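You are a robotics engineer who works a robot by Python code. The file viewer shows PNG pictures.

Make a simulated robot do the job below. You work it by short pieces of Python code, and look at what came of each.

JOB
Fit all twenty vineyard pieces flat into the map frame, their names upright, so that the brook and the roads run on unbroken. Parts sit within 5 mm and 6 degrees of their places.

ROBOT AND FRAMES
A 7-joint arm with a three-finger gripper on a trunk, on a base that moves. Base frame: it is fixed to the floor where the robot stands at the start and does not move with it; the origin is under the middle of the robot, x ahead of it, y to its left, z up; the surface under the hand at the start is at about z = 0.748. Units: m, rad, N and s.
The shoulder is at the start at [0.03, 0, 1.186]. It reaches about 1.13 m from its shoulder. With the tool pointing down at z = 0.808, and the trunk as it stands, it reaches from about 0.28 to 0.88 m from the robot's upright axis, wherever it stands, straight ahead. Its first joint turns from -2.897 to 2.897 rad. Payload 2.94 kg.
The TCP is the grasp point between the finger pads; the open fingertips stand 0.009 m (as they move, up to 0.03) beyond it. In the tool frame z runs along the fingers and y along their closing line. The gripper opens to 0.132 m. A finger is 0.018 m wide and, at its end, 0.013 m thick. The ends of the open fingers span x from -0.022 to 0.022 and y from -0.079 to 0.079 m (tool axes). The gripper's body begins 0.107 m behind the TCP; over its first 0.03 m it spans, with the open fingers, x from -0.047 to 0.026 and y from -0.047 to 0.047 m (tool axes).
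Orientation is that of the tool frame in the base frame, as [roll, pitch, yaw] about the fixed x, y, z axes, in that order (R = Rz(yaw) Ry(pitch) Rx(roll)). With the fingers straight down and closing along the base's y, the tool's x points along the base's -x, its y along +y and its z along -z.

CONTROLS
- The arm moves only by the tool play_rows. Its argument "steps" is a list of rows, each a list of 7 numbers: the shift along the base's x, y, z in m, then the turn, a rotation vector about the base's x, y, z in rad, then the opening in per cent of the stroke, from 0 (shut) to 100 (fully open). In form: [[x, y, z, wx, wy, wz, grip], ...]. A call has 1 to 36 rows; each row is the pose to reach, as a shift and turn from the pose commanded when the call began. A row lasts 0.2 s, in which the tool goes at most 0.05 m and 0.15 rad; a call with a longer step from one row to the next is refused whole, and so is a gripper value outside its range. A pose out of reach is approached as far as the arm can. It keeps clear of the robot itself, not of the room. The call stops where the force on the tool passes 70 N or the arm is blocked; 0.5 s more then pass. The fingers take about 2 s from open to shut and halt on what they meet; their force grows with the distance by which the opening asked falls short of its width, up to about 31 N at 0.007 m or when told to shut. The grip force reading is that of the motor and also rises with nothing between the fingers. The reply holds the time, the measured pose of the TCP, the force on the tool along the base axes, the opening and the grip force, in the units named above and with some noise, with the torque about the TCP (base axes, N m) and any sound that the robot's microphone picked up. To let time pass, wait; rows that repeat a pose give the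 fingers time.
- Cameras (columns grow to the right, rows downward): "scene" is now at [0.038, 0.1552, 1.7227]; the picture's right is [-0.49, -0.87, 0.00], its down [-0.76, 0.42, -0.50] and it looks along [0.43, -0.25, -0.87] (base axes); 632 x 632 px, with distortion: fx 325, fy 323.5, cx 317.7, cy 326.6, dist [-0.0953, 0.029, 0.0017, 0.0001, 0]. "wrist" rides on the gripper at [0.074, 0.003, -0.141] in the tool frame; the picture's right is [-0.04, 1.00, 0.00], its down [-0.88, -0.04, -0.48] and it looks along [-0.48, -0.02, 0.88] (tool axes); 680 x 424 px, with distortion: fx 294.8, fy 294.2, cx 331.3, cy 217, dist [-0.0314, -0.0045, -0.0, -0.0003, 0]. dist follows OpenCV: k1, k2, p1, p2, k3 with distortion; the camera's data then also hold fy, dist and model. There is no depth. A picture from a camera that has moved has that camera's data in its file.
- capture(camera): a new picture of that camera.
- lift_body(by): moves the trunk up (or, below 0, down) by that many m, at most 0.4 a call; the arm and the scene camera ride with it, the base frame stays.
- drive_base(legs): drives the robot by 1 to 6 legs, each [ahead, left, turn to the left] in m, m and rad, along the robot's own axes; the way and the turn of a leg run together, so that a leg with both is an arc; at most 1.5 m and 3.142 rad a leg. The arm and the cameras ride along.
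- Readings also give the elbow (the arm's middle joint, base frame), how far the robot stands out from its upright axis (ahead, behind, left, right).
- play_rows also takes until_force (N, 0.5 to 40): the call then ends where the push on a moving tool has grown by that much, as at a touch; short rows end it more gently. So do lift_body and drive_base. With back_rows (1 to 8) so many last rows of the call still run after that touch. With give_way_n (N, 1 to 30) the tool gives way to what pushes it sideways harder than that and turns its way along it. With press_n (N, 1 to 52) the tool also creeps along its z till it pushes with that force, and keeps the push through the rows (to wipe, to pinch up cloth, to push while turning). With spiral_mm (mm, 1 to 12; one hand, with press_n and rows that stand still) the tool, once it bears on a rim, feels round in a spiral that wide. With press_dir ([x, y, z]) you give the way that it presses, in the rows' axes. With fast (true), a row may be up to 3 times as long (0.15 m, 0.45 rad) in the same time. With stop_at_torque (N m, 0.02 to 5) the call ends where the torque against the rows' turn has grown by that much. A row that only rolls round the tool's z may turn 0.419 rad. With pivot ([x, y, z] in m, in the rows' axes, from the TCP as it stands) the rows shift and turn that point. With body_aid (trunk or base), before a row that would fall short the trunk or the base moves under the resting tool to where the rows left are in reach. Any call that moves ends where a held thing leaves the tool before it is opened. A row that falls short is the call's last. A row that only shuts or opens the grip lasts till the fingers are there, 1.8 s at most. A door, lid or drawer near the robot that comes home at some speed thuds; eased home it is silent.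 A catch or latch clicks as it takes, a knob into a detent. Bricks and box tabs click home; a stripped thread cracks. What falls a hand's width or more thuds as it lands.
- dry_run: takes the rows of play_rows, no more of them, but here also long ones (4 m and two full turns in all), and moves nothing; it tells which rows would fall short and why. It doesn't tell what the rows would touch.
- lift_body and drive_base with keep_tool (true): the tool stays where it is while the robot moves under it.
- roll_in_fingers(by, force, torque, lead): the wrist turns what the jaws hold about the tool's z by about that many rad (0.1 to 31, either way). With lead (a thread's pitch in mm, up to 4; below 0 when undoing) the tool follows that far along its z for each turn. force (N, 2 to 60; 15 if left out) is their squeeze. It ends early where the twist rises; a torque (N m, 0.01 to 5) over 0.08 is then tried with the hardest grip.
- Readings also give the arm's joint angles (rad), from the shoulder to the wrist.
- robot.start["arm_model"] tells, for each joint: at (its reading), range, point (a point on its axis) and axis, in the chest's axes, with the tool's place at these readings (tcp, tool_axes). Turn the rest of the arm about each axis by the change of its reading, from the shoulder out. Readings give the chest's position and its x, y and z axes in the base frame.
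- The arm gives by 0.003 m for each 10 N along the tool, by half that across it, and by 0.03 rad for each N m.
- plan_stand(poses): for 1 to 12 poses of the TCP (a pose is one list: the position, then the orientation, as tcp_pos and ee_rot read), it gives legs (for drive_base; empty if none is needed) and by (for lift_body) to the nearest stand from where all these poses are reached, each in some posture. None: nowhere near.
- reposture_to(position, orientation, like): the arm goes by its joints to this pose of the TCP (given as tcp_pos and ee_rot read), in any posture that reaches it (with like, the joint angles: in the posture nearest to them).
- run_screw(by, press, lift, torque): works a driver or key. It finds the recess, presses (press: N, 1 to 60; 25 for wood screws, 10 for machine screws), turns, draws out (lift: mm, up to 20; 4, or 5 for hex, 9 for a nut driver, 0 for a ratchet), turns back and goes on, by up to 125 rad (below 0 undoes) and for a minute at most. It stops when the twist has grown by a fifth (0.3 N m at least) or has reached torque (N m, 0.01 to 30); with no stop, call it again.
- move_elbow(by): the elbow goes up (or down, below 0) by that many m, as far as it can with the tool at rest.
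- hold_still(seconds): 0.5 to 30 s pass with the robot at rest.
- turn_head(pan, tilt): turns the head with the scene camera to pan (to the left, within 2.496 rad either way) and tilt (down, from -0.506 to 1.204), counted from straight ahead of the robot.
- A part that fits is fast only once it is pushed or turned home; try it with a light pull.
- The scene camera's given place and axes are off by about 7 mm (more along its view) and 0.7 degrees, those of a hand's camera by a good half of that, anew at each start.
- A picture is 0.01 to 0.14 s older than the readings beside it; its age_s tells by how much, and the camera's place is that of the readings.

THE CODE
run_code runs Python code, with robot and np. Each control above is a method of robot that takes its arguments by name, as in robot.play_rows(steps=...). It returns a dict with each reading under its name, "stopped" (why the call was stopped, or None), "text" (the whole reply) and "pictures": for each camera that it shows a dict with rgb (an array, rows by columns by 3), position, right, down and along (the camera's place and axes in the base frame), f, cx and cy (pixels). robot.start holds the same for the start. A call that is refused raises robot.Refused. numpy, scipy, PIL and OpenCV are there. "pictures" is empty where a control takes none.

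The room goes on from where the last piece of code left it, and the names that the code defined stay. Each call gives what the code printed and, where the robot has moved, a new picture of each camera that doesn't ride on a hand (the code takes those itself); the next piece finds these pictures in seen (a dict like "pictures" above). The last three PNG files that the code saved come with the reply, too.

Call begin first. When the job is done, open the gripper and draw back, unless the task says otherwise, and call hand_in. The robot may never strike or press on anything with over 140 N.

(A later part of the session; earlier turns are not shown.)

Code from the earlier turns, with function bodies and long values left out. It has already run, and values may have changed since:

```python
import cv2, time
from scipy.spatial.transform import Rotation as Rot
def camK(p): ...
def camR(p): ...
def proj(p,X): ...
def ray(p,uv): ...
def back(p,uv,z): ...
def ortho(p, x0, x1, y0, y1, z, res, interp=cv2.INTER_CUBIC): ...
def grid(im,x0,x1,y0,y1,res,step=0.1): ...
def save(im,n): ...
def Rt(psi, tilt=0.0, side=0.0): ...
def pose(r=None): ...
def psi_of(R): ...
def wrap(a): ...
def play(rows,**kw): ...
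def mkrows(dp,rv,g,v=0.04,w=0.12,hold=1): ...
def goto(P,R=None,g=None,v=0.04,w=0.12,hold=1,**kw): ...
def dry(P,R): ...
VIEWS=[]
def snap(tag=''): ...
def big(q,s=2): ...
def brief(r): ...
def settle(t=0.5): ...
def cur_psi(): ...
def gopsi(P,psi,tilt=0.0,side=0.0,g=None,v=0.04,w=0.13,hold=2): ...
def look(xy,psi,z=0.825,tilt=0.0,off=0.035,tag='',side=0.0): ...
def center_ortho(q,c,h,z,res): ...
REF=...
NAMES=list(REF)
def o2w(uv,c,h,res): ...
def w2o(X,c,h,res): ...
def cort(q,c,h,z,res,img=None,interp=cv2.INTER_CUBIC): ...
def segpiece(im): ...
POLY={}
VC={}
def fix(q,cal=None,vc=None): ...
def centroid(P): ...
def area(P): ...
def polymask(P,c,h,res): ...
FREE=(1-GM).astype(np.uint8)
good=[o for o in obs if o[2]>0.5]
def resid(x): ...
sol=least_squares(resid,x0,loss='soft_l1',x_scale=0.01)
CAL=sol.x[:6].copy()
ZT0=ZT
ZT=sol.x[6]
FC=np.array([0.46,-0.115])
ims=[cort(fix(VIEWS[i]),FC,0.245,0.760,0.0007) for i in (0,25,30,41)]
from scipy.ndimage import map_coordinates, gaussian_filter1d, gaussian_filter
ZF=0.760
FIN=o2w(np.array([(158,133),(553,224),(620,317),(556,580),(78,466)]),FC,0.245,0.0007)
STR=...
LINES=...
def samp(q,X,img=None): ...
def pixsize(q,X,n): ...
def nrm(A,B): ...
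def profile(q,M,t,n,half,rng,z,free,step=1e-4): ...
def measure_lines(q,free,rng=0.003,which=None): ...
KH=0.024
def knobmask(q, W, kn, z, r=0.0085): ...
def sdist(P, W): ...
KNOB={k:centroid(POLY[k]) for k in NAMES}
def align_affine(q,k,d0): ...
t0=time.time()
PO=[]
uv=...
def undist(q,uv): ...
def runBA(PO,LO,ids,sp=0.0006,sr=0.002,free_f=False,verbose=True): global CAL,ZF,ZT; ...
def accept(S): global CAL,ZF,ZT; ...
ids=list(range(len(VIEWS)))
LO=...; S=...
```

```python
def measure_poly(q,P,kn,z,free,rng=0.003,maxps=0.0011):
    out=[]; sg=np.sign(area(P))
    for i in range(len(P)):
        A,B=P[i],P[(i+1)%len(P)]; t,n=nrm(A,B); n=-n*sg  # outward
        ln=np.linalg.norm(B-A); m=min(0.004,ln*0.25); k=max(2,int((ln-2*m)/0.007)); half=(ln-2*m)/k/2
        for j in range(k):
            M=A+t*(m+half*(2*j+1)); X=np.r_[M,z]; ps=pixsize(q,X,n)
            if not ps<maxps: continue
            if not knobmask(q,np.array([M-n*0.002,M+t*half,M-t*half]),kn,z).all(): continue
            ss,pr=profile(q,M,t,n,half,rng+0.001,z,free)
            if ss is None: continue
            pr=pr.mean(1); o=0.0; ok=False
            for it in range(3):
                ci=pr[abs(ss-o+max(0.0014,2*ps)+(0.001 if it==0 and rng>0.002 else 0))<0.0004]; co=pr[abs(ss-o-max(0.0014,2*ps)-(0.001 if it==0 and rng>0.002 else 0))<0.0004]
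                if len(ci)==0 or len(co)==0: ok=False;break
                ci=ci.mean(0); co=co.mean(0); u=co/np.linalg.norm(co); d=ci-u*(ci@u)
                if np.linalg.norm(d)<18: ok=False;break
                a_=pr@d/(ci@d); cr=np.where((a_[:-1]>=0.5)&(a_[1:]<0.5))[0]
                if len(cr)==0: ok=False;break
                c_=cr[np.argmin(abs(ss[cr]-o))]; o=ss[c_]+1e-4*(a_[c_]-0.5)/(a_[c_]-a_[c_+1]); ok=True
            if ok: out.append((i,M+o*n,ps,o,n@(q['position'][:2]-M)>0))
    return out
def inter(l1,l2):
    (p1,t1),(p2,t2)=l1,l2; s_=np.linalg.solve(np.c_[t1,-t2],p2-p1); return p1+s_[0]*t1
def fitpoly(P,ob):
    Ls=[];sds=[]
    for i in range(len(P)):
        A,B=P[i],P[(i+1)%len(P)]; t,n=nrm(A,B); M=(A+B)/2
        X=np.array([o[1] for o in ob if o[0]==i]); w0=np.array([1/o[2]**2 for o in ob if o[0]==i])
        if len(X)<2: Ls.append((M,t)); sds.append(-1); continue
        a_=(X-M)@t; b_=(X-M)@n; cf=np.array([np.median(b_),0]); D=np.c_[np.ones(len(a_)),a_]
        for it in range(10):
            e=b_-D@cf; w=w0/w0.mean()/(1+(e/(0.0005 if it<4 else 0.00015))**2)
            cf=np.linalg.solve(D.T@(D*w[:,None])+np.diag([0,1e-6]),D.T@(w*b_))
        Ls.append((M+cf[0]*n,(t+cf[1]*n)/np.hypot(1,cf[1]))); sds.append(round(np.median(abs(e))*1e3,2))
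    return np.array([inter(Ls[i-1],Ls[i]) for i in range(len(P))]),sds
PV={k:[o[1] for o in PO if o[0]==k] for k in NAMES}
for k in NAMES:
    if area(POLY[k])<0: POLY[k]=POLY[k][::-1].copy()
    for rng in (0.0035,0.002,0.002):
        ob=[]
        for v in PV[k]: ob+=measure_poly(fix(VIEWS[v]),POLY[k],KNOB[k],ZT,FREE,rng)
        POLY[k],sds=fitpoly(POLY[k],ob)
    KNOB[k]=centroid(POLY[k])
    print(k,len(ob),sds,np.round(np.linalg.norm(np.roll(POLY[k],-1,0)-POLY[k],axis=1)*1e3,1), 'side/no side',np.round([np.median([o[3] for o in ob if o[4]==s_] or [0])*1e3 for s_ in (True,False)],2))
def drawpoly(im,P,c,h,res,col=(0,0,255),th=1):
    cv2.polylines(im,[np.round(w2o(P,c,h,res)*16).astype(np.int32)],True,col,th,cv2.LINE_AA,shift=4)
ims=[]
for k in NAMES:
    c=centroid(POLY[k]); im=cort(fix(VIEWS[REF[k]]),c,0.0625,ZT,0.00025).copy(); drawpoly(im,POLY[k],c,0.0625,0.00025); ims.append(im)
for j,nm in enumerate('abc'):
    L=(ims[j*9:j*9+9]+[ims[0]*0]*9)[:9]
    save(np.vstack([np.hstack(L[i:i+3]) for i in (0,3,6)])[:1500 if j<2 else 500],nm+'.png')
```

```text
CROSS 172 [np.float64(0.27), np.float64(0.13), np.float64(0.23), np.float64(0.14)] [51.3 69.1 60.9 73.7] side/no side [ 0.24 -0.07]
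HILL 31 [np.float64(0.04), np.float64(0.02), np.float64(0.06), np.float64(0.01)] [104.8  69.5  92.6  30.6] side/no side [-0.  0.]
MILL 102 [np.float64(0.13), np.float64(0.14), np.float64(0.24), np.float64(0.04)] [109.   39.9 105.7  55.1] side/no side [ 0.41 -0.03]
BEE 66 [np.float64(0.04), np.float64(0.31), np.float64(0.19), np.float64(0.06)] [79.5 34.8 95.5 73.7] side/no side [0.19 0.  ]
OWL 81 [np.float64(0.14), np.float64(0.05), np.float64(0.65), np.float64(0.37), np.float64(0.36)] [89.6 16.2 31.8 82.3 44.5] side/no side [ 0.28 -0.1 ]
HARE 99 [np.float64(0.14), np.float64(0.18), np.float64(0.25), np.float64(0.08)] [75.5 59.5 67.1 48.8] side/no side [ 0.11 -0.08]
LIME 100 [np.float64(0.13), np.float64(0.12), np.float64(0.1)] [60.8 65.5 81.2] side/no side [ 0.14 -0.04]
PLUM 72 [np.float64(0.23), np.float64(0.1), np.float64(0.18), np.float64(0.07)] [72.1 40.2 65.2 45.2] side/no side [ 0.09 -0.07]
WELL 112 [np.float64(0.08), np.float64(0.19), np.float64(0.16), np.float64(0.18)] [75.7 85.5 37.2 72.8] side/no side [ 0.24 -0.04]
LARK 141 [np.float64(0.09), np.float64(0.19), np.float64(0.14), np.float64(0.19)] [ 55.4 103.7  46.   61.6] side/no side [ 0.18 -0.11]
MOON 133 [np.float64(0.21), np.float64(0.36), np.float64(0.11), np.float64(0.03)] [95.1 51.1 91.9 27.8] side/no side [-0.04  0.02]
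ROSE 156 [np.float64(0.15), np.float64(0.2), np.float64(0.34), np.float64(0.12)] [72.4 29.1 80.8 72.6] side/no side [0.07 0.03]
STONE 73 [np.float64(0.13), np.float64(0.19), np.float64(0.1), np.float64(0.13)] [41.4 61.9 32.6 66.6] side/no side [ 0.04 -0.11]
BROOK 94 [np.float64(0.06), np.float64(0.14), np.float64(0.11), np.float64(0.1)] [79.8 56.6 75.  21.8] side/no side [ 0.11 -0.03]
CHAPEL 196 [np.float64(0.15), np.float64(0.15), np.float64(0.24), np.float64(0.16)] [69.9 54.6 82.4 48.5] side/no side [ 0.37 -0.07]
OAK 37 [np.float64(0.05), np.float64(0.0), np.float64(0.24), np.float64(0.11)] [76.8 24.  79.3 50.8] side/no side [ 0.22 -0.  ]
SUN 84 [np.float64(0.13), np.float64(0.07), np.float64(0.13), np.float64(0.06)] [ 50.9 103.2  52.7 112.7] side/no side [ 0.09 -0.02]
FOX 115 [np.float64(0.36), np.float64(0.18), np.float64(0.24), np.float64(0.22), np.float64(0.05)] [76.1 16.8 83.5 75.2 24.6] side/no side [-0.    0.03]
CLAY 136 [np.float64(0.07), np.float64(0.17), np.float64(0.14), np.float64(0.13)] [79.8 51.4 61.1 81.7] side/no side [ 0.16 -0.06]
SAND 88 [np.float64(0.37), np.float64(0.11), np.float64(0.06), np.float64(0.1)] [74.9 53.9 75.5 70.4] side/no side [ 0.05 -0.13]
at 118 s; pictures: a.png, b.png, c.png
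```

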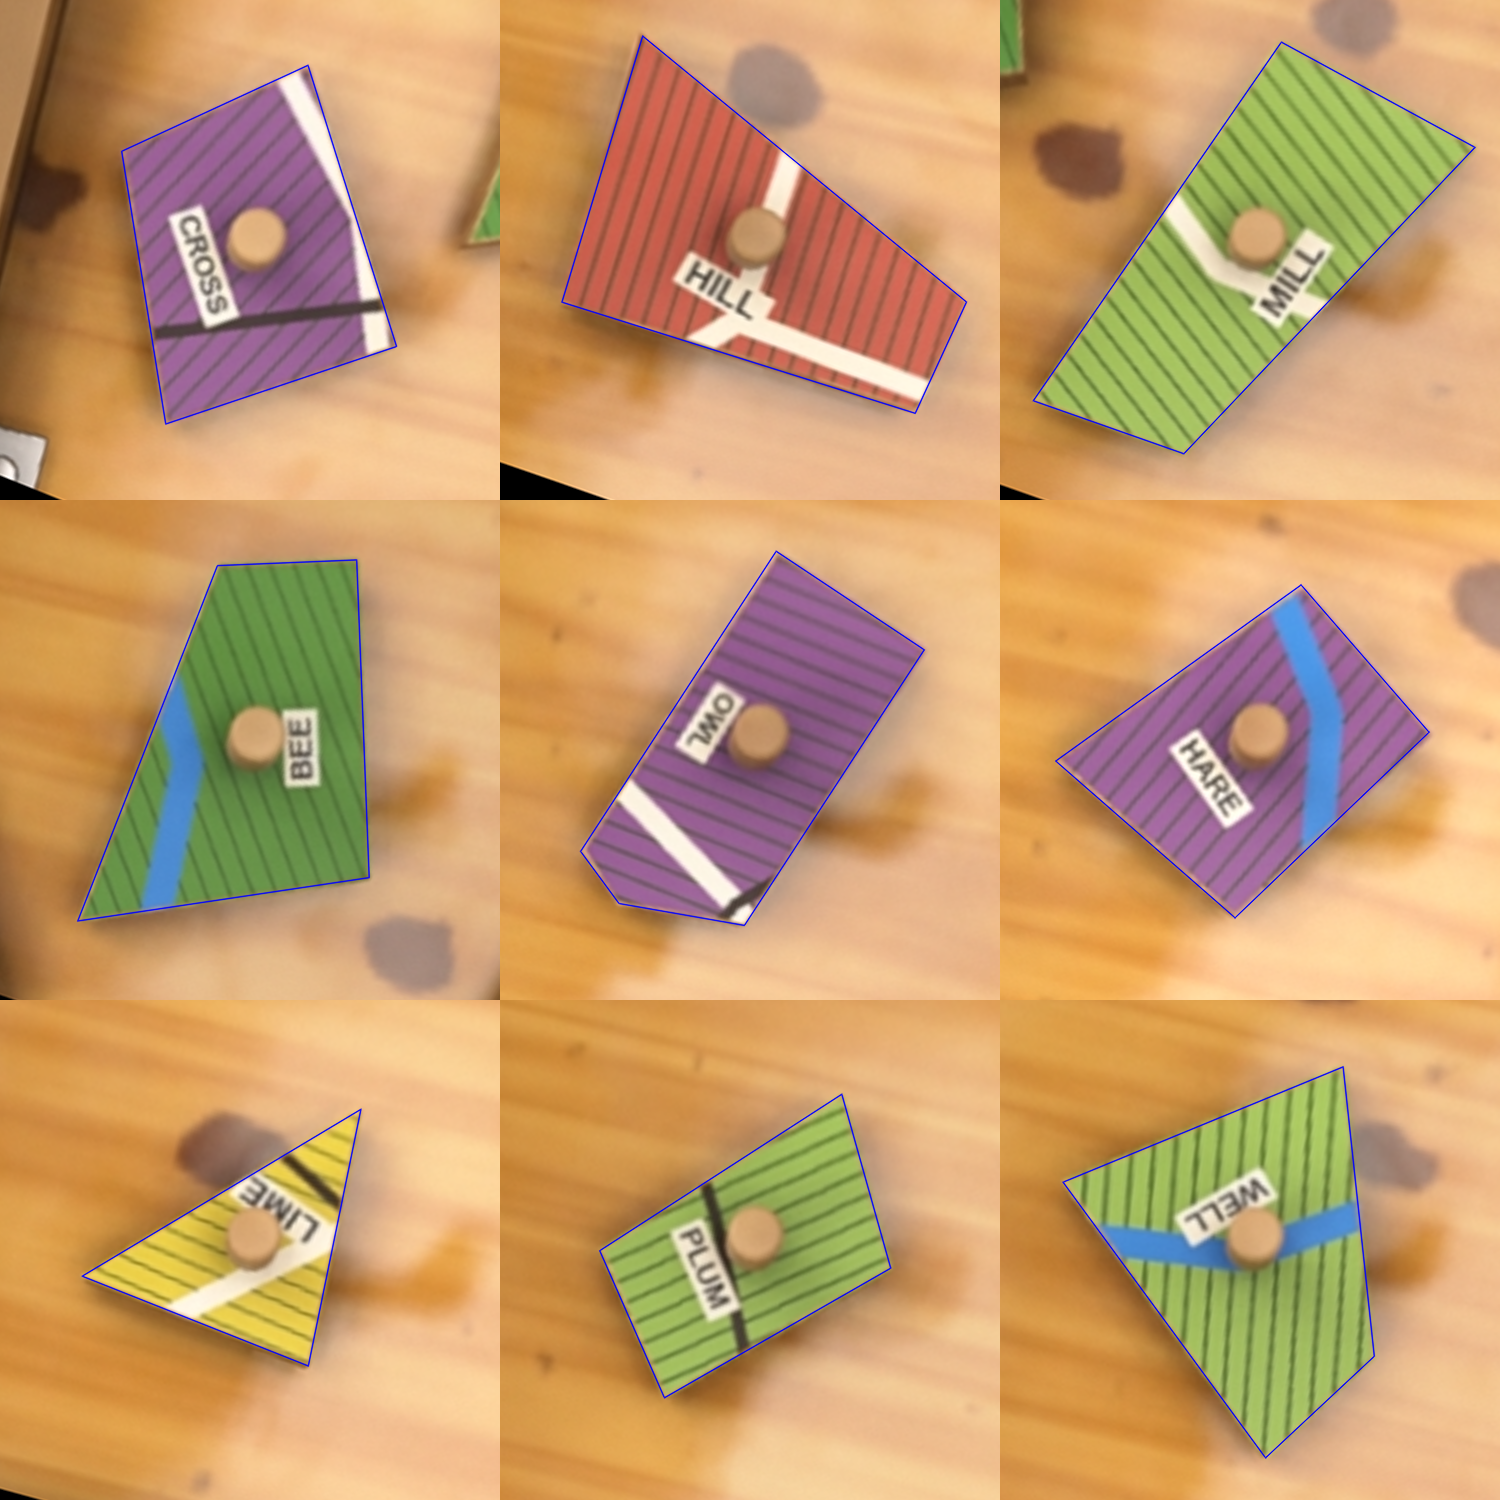

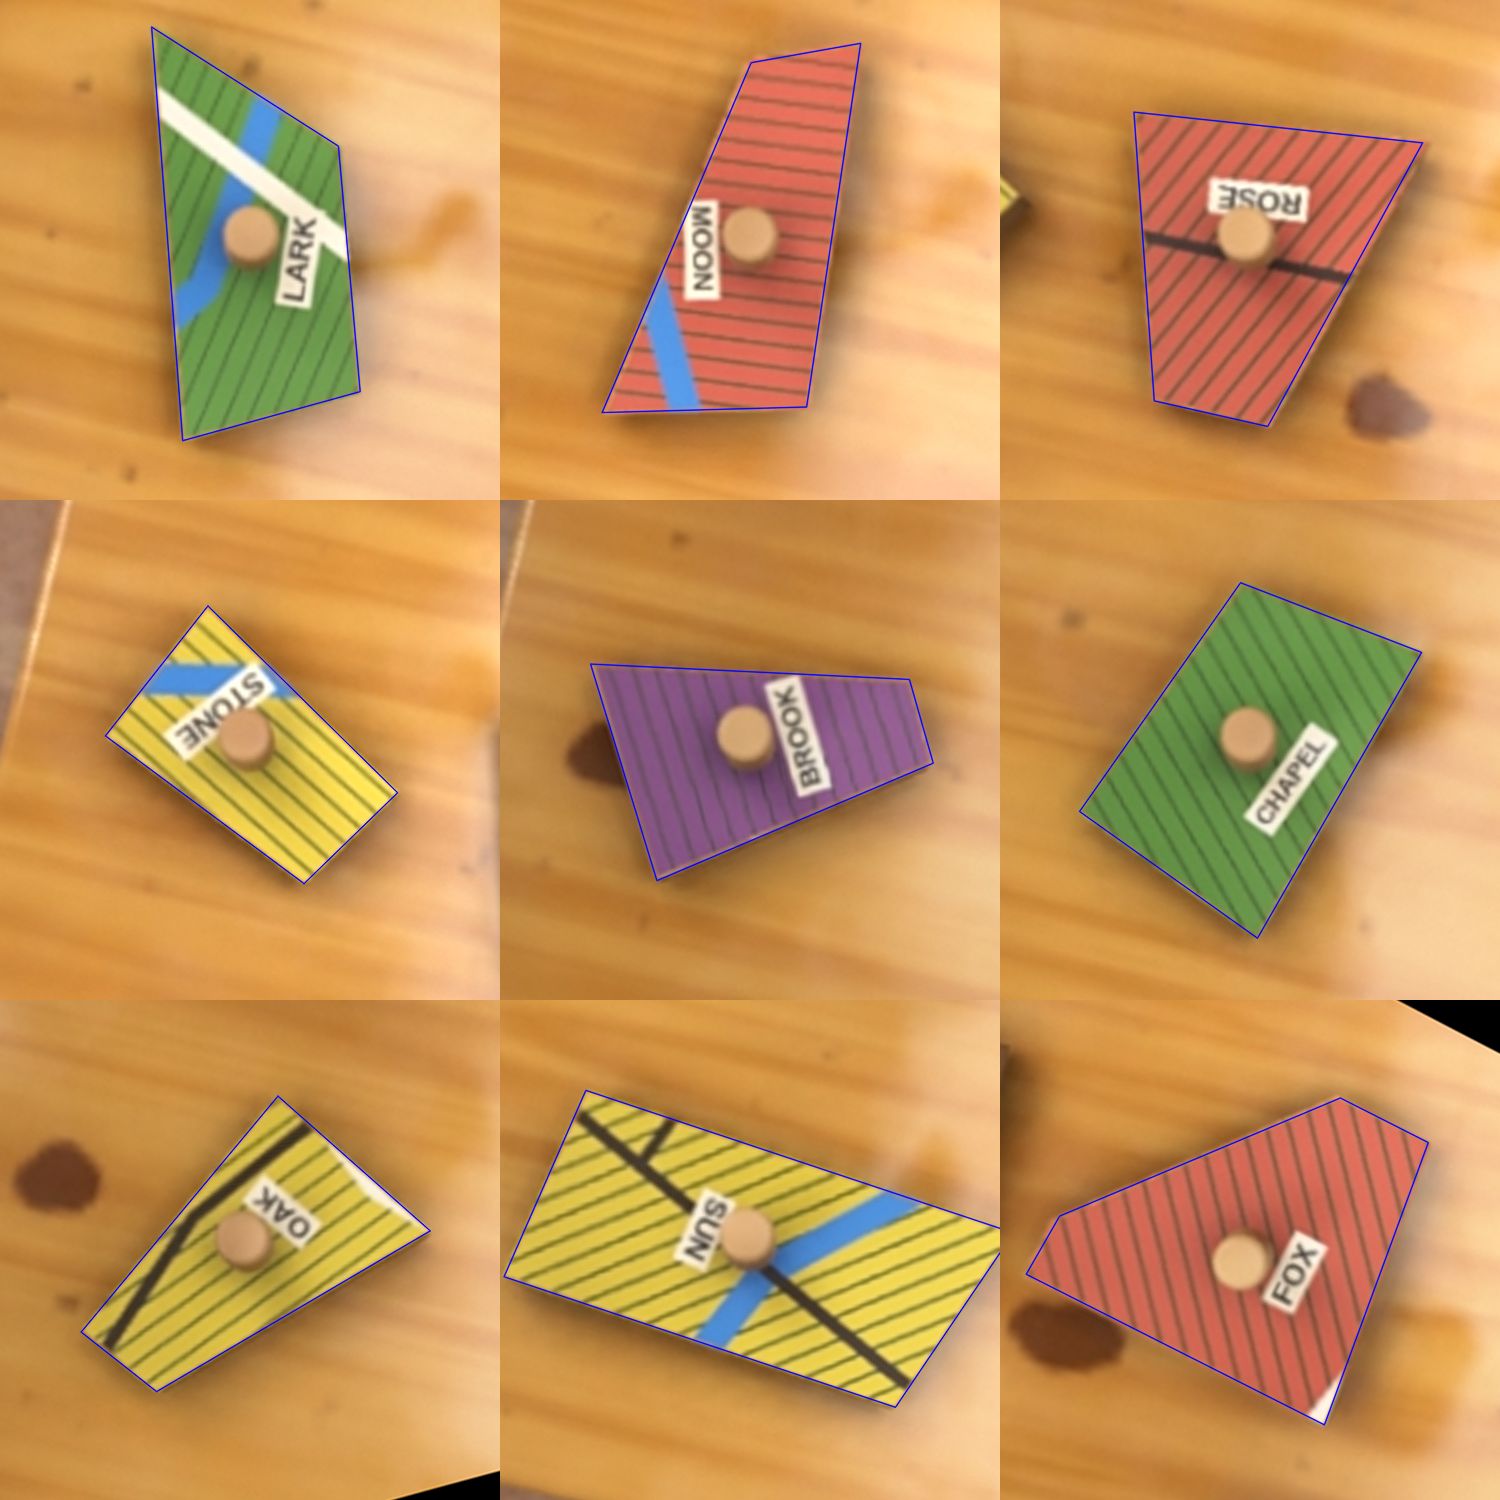

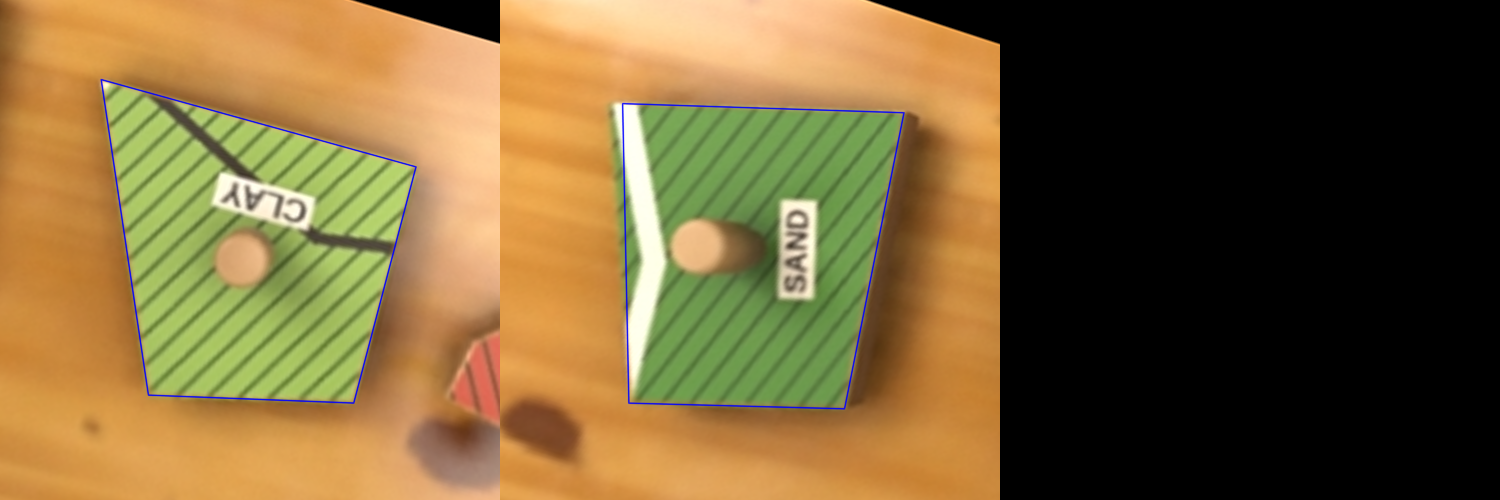

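```python
try:
    import matplotlib; matplotlib.use('Agg'); import matplotlib.pyplot as plt; HAVE=True
except Exception as e: HAVE=False; print(e)
def plot_tile(ss,pr,title,W=350,H=260):
    im=np.full((H,W,3),255,np.uint8); X=lambda s_:(s_-ss[0])/(ss[-1]-ss[0])*(W-1)
    for m in np.arange(-10,11)*1e-3:
        if ss[0]<=m<=ss[-1]: cv2.line(im,(int(X(m)),0),(int(X(m)),H),(0,0,0) if abs(m)<1e-6 else (210,210,210),1)
    for c,col in enumerate([(255,0,0),(0,160,0),(0,0,255)]):
        cv2.polylines(im,[np.c_[X(ss),H-1-pr[:,c]].astype(np.int32)],False,col,1,cv2.LINE_AA)
    im[-14:]=cv2.resize(np.clip(pr,0,255).astype(np.uint8)[None],(W,14))
    cv2.putText(im,title,(3,H-20),0,0.45,(0,0,0),1); return im
tiles=[]
for k,vs in [('HARE',[7,28]),('CHAPEL',[17,21]),('ROSE',[14,15])]:
    for v in vs:
        q=fix(VIEWS[v]); P=POLY[k]
        for i in range(4):
            A,B=P[i],P[(i+1)%4]; t,n=nrm(A,B); n=-n; M=(A+B)/2
            ss,pr=profile(q,M,t,n,np.linalg.norm(B-A)*0.35,0.005,ZT,np.ones_like(FREE))
            tiles.append(plot_tile(ss,pr.mean(1),'%s v%d e%d tan%.2f ps%.2f'%(k,v,i,n@(q['position'][:2]-M)/(q['position'][2]-ZT),pixsize(q,np.r_[M,ZT],n)*1e3)))
save(np.vstack([np.hstack(tiles[i:i+4]) for i in range(0,24,4)]),'a.png')
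uv=proj(fix(VIEWS[7]),np.r_[KNOB['HARE'],ZT][None])[0].astype(int)
save(cv2.resize(VIEWS[7]['rgb'][uv[1]-65:uv[1]+65,uv[0]-70:uv[0]+70],None,fx=9,fy=9,interpolation=cv2.INTER_NEAREST),'b.png')
```

```text
No module named 'matplotlib'
Traceback (most recent call last):
  File "code18", line 20, in <module>
    tiles.append(plot_tile(ss,pr.mean(1),'%s v%d e%d tan%.2f ps%.2f'%(k,v,i,n@(q['position'][:2]-M)/(q['position'][2]-ZT),pixsize(q,np.r_[M,ZT],n)*1e3)))
                              ^^^^^^^
AttributeError: 'NoneType' object has no attribute 'mean'
at 118 s; pictures: none, as the robot has not moved
```

```python
tiles=[]
for k,vs in [('HARE',[7,28]),('CHAPEL',[17,21]),('ROSE',[14,15])]:
    for v in vs:
        q=fix(VIEWS[v]); P=POLY[k]
        for i in range(4):
            A,B=P[i],P[(i+1)%4]; t,n=nrm(A,B); n=-n; M=(A+B)/2
            ss,pr=profile(q,M,t,n,np.linalg.norm(B-A)*0.35,0.005,ZT,np.ones_like(FREE))
            if ss is None: tiles.append(tiles[-1]*0); continue
            tiles.append(plot_tile(ss,pr.mean(1),'%s v%d e%d tan%.2f ps%.2f'%(k,v,i,n@(q['position'][:2]-M)/(q['position'][2]-ZT),pixsize(q,np.r_[M,ZT],n)*1e3)))
save(np.vstack([np.hstack(tiles[i:i+4]) for i in range(0,24,4)]),'a.png')
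uv=proj(fix(VIEWS[7]),np.r_[KNOB['HARE'],ZT][None])[0].astype(int)
save(cv2.resize(VIEWS[7]['rgb'][uv[1]-65:uv[1]+65,uv[0]-70:uv[0]+70],None,fx=9,fy=9,interpolation=cv2.INTER_NEAREST),'b.png')
```

```text
at 118 s; pictures: a.png, b.png
```

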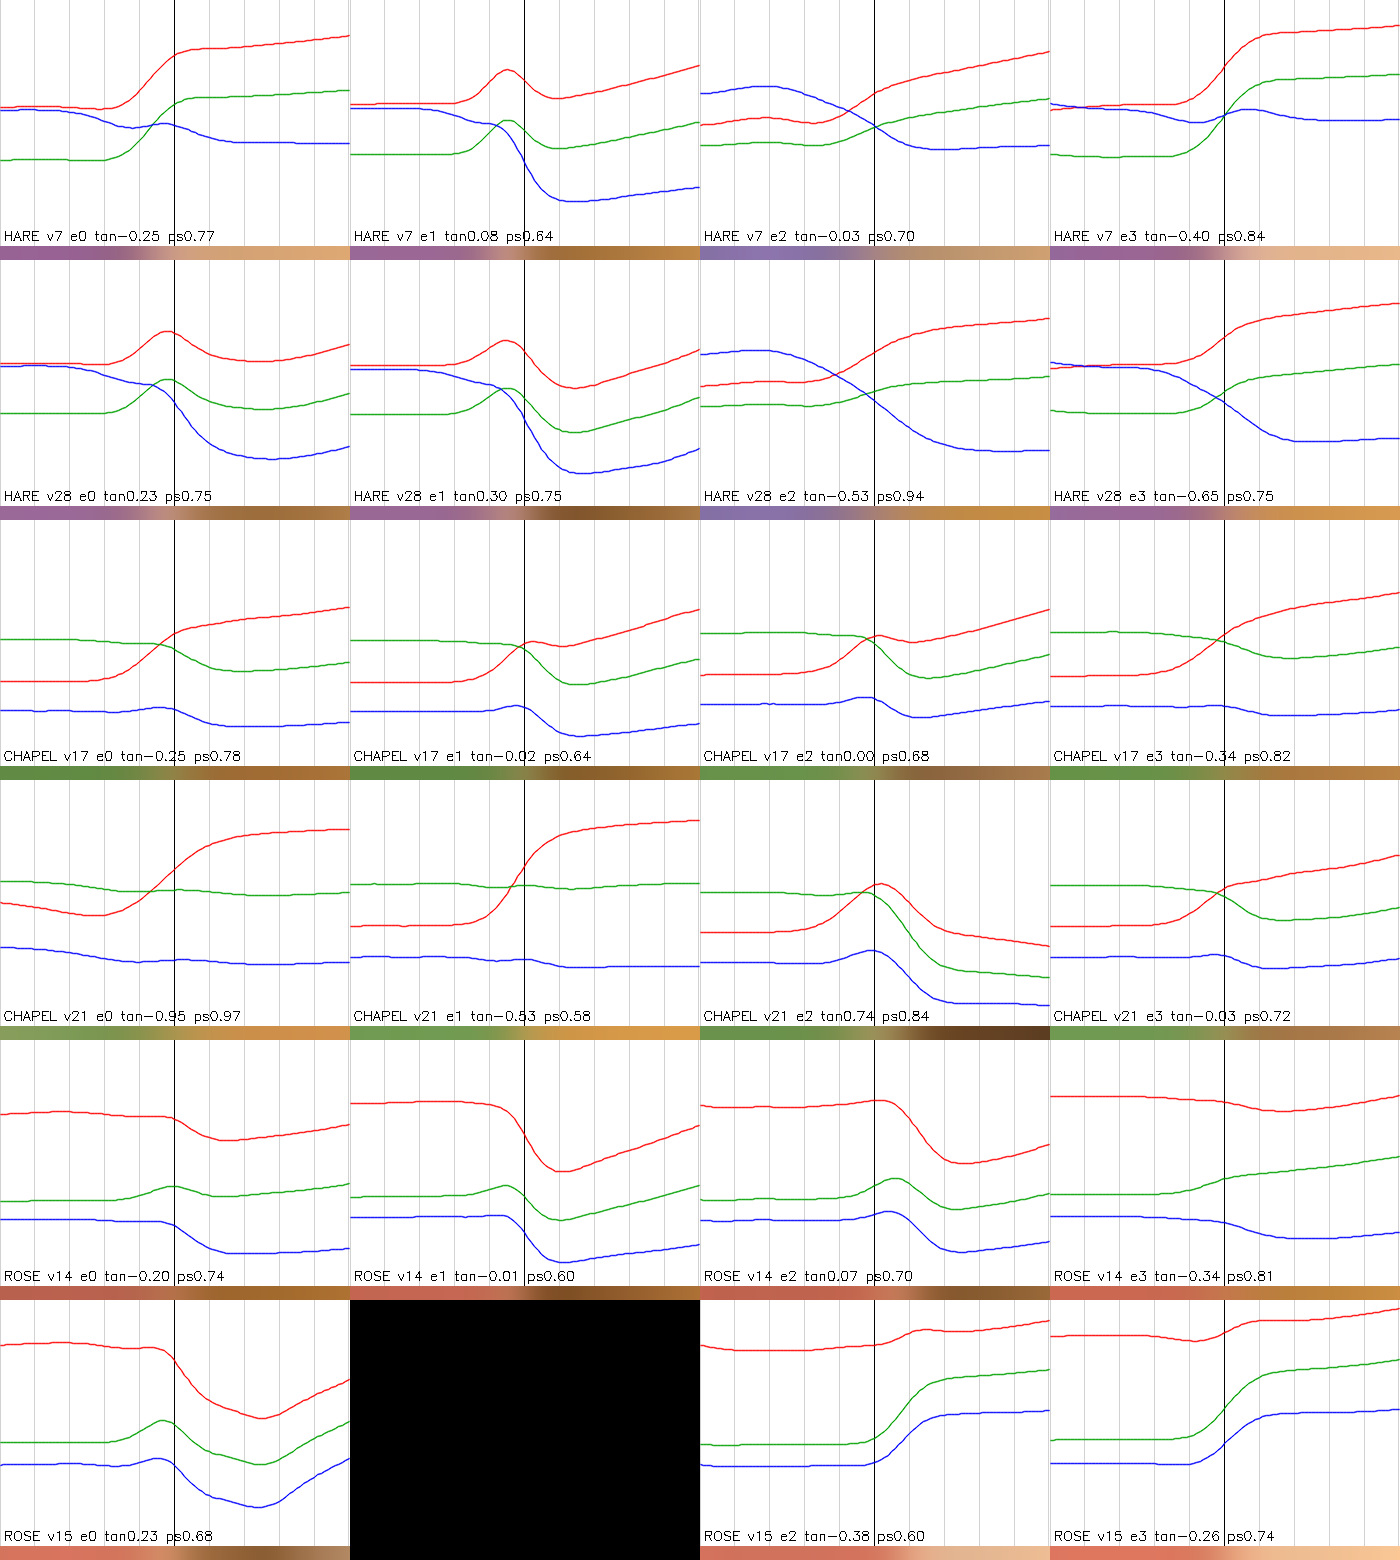

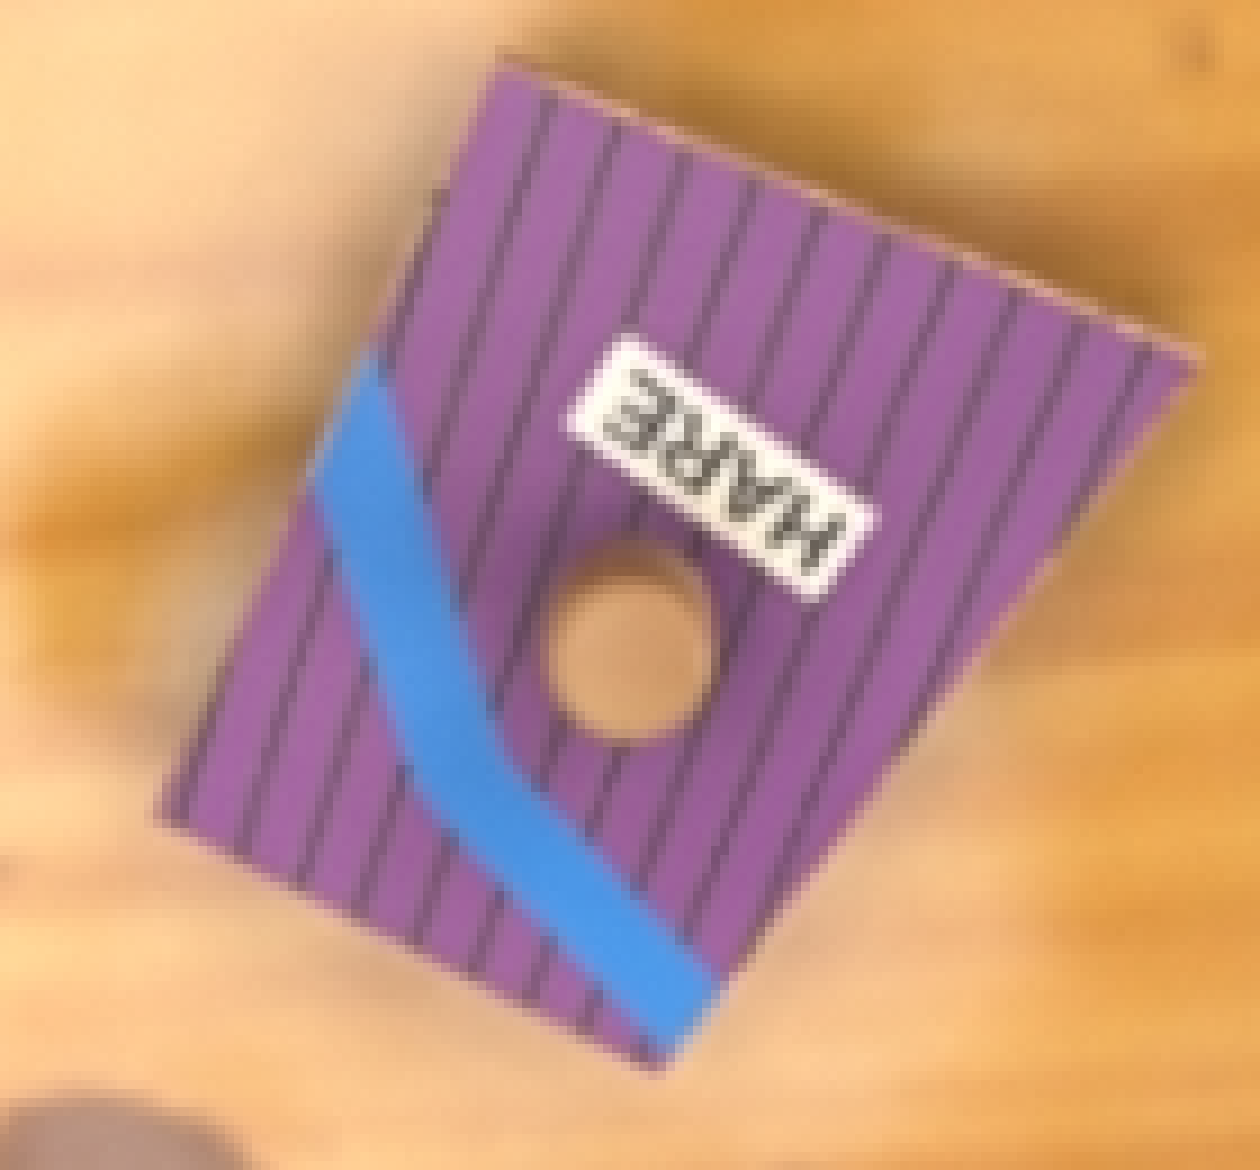

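```python
from scipy.special import erf
RIM=np.array([205.,160,112]); RW=0.0005
def edgefit(ss,pr,ps,rng,o0=0.0,rw=None,sig=0.8):
    rw=RW if rw is None else rw
    # first pass with the whole profile, then a local window
    best=o0
    for pas in range(2):
        sel=abs(ss-best)<(rng+0.001 if pas==0 else max(0.0022,2.8*ps))
        s_=ss[sel][::2]; y=pr[sel][::2]
        os_=np.arange(-rng,rng,0.0002)+o0 if pas==0 else best+np.arange(-0.0006,0.00061,0.00004)
        if len(s_)<8: return None
        Phi=lambda x:0.5*(1+erf(x/(sig*ps*2**.5)))
        a_out=Phi(s_[None]-os_[:,None]); a_in=1-Phi(s_[None]-os_[:,None]+rw); a_r=1-a_in-a_out
        Y=y[None]-a_r[...,None]*RIM
        D=np.stack([a_in,a_out,a_out*(s_[None]-os_[:,None])*1e3],-1)
        Hh=np.einsum('osi,osj->oij',D,D)+np.diag([1e-6,1e-6,0.05]); cf=np.linalg.solve(Hh,np.einsum('osi,osc->oic',D,Y))
        e=((Y-D@cf)**2).mean((1,2)); j=e.argmin(); best=os_[j]
    if j in (0,len(os_)-1): return None
    con=np.linalg.norm(cf[j,0]-cf[j,1])
    return best,np.sqrt(e[j]),con
def measure_poly(q,P,kn,z,free,rng=0.003,maxps=0.0011,rw=None,sig=0.8,seg=0.011):
    out=[]; sg=np.sign(area(P))
    for i in range(len(P)):
        A,B=P[i],P[(i+1)%len(P)]; t,n=nrm(A,B); n=-n*sg
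        ln=np.linalg.norm(B-A); m=min(0.004,ln*0.25); k=max(2,int((ln-2*m)/seg)); half=(ln-2*m)/k/2
        for j in range(k):
            M=A+t*(m+half*(2*j+1)); X=np.r_[M,z]; ps=pixsize(q,X,n)
            if not ps<maxps: continue
            if not knobmask(q,np.array([M-n*0.002,M+t*half,M-t*half]),kn,z).all(): continue
            ss,pr=profile(q,M,t,n,half,rng+0.0025,z,free)
            if ss is None: continue
            f=edgefit(ss,pr.mean(1),ps,rng,rw=rw,sig=sig)
            if f is None or f[2]<30: continue
            out.append((i,M+f[0]*n,ps*np.sqrt(1+(f[1]/f[2]*40)**2),f[0],n@(q['position'][:2]-M)>0,f[1]))
    return out
j=np.argmax(POLY['SAND'].sum(1)); POLY['SAND'][j,1]+=0.0035
for rw,sig in [(0.0003,0.8),(0.0005,0.8),(0.0007,0.8),(0.0009,0.8),(0.0005,0.65),(0.0007,0.65),(0.0005,0.95)]:
    ob=[]
    for k in ['HARE','CHAPEL','BROOK']:
        for v in PV[k][:5]: ob+=measure_poly(fix(VIEWS[v]),POLY[k],KNOB[k],ZT,FREE,0.0015,rw=rw,sig=sig)
    print(rw,sig,len(ob),np.median([o[5] for o in ob]).round(2),np.round([np.median([o[3] for o in ob if o[4]==s_])*1e3 for s_ in (True,False)],2))
```

```text
0.0003 0.8 163 2.03 [-0.3  -0.14]
0.0005 0.8 163 2.16 [0.02 0.1 ]
0.0007 0.8 162 2.47 [0.3  0.34]
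0.0009 0.8 162 2.94 [0.42 0.5 ]
0.0005 0.65 164 2.53 [0.1 0.1]
0.0007 0.65 163 3.11 [0.26 0.34]
0.0005 0.95 163 2.0 [-0.06  0.14]
at 118 s; pictures: none, as the robot has not moved
```

```python
for k in NAMES:
    for rng in (0.002,0.001):
        ob=[]
        for v in PV[k]: ob+=measure_poly(fix(VIEWS[v]),POLY[k],KNOB[k],ZT,FREE,rng,sig=0.85)
        POLY[k],sds=fitpoly(POLY[k],ob)
    KNOB[k]=centroid(POLY[k])
    print(k,len(ob),[float(x) for x in sds],np.round(np.linalg.norm(np.roll(POLY[k],-1,0)-POLY[k],axis=1)*1e3,1))
FL=[(L['A'],nrm(L['A'],L['B'])[0]) for L in LINES[:5]]
FIN=np.array([inter(FL[i-1],FL[i]) for i in range(5)]); print(FIN, np.linalg.norm(np.roll(FIN,-1,0)-FIN,axis=1),[np.degrees(np.arctan2(l[1][1],l[1][0])) for l in FL])
Atot=sum(area(POLY[k]) for k in NAMES); Per=sum(np.linalg.norm(np.roll(POLY[k],-1,0)-POLY[k],axis=1).sum() for k in NAMES)
print('areas',abs(area(FIN)),Atot,'perimeter',Per,'inset',(abs(area(FIN))-Atot)/Per)
ANG0=dict(CROSS=-72,HILL=-31,MILL=54,BEE=91,OWL=234,HARE=-54,LIME=145,PLUM=-65,WELL=209,LARK=82,MOON=-89,ROSE=176,STONE=220,BROOK=106,CHAPEL=54,OAK=139,SUN=246,FOX=60,CLAY=165,SAND=89)
# local coordinates: u along the text, v up; world direction of u has angle TH (from +x towards +y)
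TH={k:np.radians(ANG0[k]-90) for k in NAMES}
def R2(a): return np.array([[np.cos(a),-np.sin(a)],[np.sin(a),np.cos(a)]])
def local_img(q,c,th,z,h,res,img=None,interp=cv2.INTER_CUBIC):
    n=int(round(2*h/res)); U,V=np.meshgrid(np.arange(n),np.arange(n))
    Lc=np.stack([U*res-h,h-V*res],-1); W=Lc@R2(th).T+c
    uv=proj(q,np.concatenate([W,np.full(W.shape[:2]+(1,),z)],-1)).astype(np.float32)
    return cv2.remap(q['rgb'] if img is None else img,uv[...,0],uv[...,1],interp),Lc,W
LP={k:(POLY[k]-KNOB[k])@R2(TH[k]) for k in NAMES}
ims=[]
for k in NAMES:
    im,Lc,W=local_img(fix(VIEWS[REF[k]]),KNOB[k],TH[k],ZT,0.07,0.0005); im=im.copy()
    im[sdist(LP[k],Lc)<0]=255
    for i,pt in enumerate(LP[k]):
        pt2=LP[k][(i+1)%len(LP[k])]; m=(pt+pt2)/2; t,n=nrm(pt,pt2); m=m-n*0.007
        cv2.putText(im,'%d/%d'%(round(np.linalg.norm(pt2-pt)*1e3),round(np.degrees(np.arctan2(t[1],t[0]))%180)),(int((m[0]+0.07)/0.0005)-25,int((0.07-m[1])/0.0005)+4),0,0.42,(0,0,0),1,cv2.LINE_AA)
    ims.append(im)
save(np.vstack([np.hstack(ims[i:i+5]) for i in (0,5,10,15)]),'a.png')
```

```text
CROSS 94 [0.12, 0.08, 0.27, 0.15] [51.8 69.9 61.1 73.5]
HILL 20 [0.03, 0.06, 0.09, -1.0] [108.1  70.7  90.   30.6]
MILL 63 [0.13, 0.18, 0.3, 0.04] [109.2  40.2 106.2  55.2]
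BEE 41 [0.11, 0.2, 0.11, 0.25] [80.9 35.4 95.9 74.1]
OWL 52 [0.08, 0.01, 0.04, 0.06, 0.06] [88.3 16.2 33.1 82.2 44.6]
HARE 60 [0.08, 0.16, 0.1, 0.04] [76.3 58.9 66.8 49.5]
LIME 59 [0.14, 0.05, 0.19] [62.1 66.7 82.9]
PLUM 41 [0.16, 0.59, 0.13, 0.07] [72.6 40.3 65.4 46.1]
WELL 69 [0.08, 0.17, 0.2, 0.28] [76.2 86.  37.4 73.6]
LARK 85 [0.17, 0.14, 0.05, 0.14] [ 56.1 104.1  45.8  61.7]
MOON 61 [0.28, 0.07, 0.09, 0.01] [93.1 51.9 93.2 30.5]
ROSE 82 [0.1, 0.22, 0.2, 0.05] [72.5 30.3 81.9 74.7]
STONE 44 [0.1, 0.1, 0.28, 0.15] [41.7 62.6 33.3 66.9]
BROOK 64 [0.09, 0.1, 0.09, 0.06] [79.7 56.7 75.  22. ]
CHAPEL 122 [0.06, 0.07, 0.06, 0.06] [70.6 55.  82.8 48.7]
OAK 19 [0.07, -1.0, 0.06, 0.11] [76.5 24.2 79.9 51.6]
SUN 49 [0.13, 0.06, 0.14, 0.07] [ 51.4 104.4  53.  112.4]
FOX 74 [0.26, 0.08, 0.09, 0.14, 0.09] [77.9 15.7 83.7 76.1 25.6]
CLAY 78 [0.19, 0.11, 0.11, 0.07] [80.3 51.6 61.8 82.6]
SAND 56 [0.51, 0.04, 0.08, 0.0] [75.5 54.2 75.8 72.1]
[[ 0.61144886  0.01795181]
 [ 0.54584914 -0.25421052]
 [ 0.48319366 -0.30073964]
 [ 0.29864504 -0.25617321]
 [ 0.37816058  0.07414912]] [0.27995653 0.07804273 0.18985352 0.33975809 0.23996157] [np.float64(-103.5516054424332), np.float64(-143.4017385573479), np.float64(166.4236358627302), np.float64(76.46521039447242), np.float64(-13.544055663838018)]
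areas 0.0800294969341649 0.07805039768651369 perimeter 5.255006034377482 inset 0.0003766121741258219
at 118 s; pictures: a.png
```

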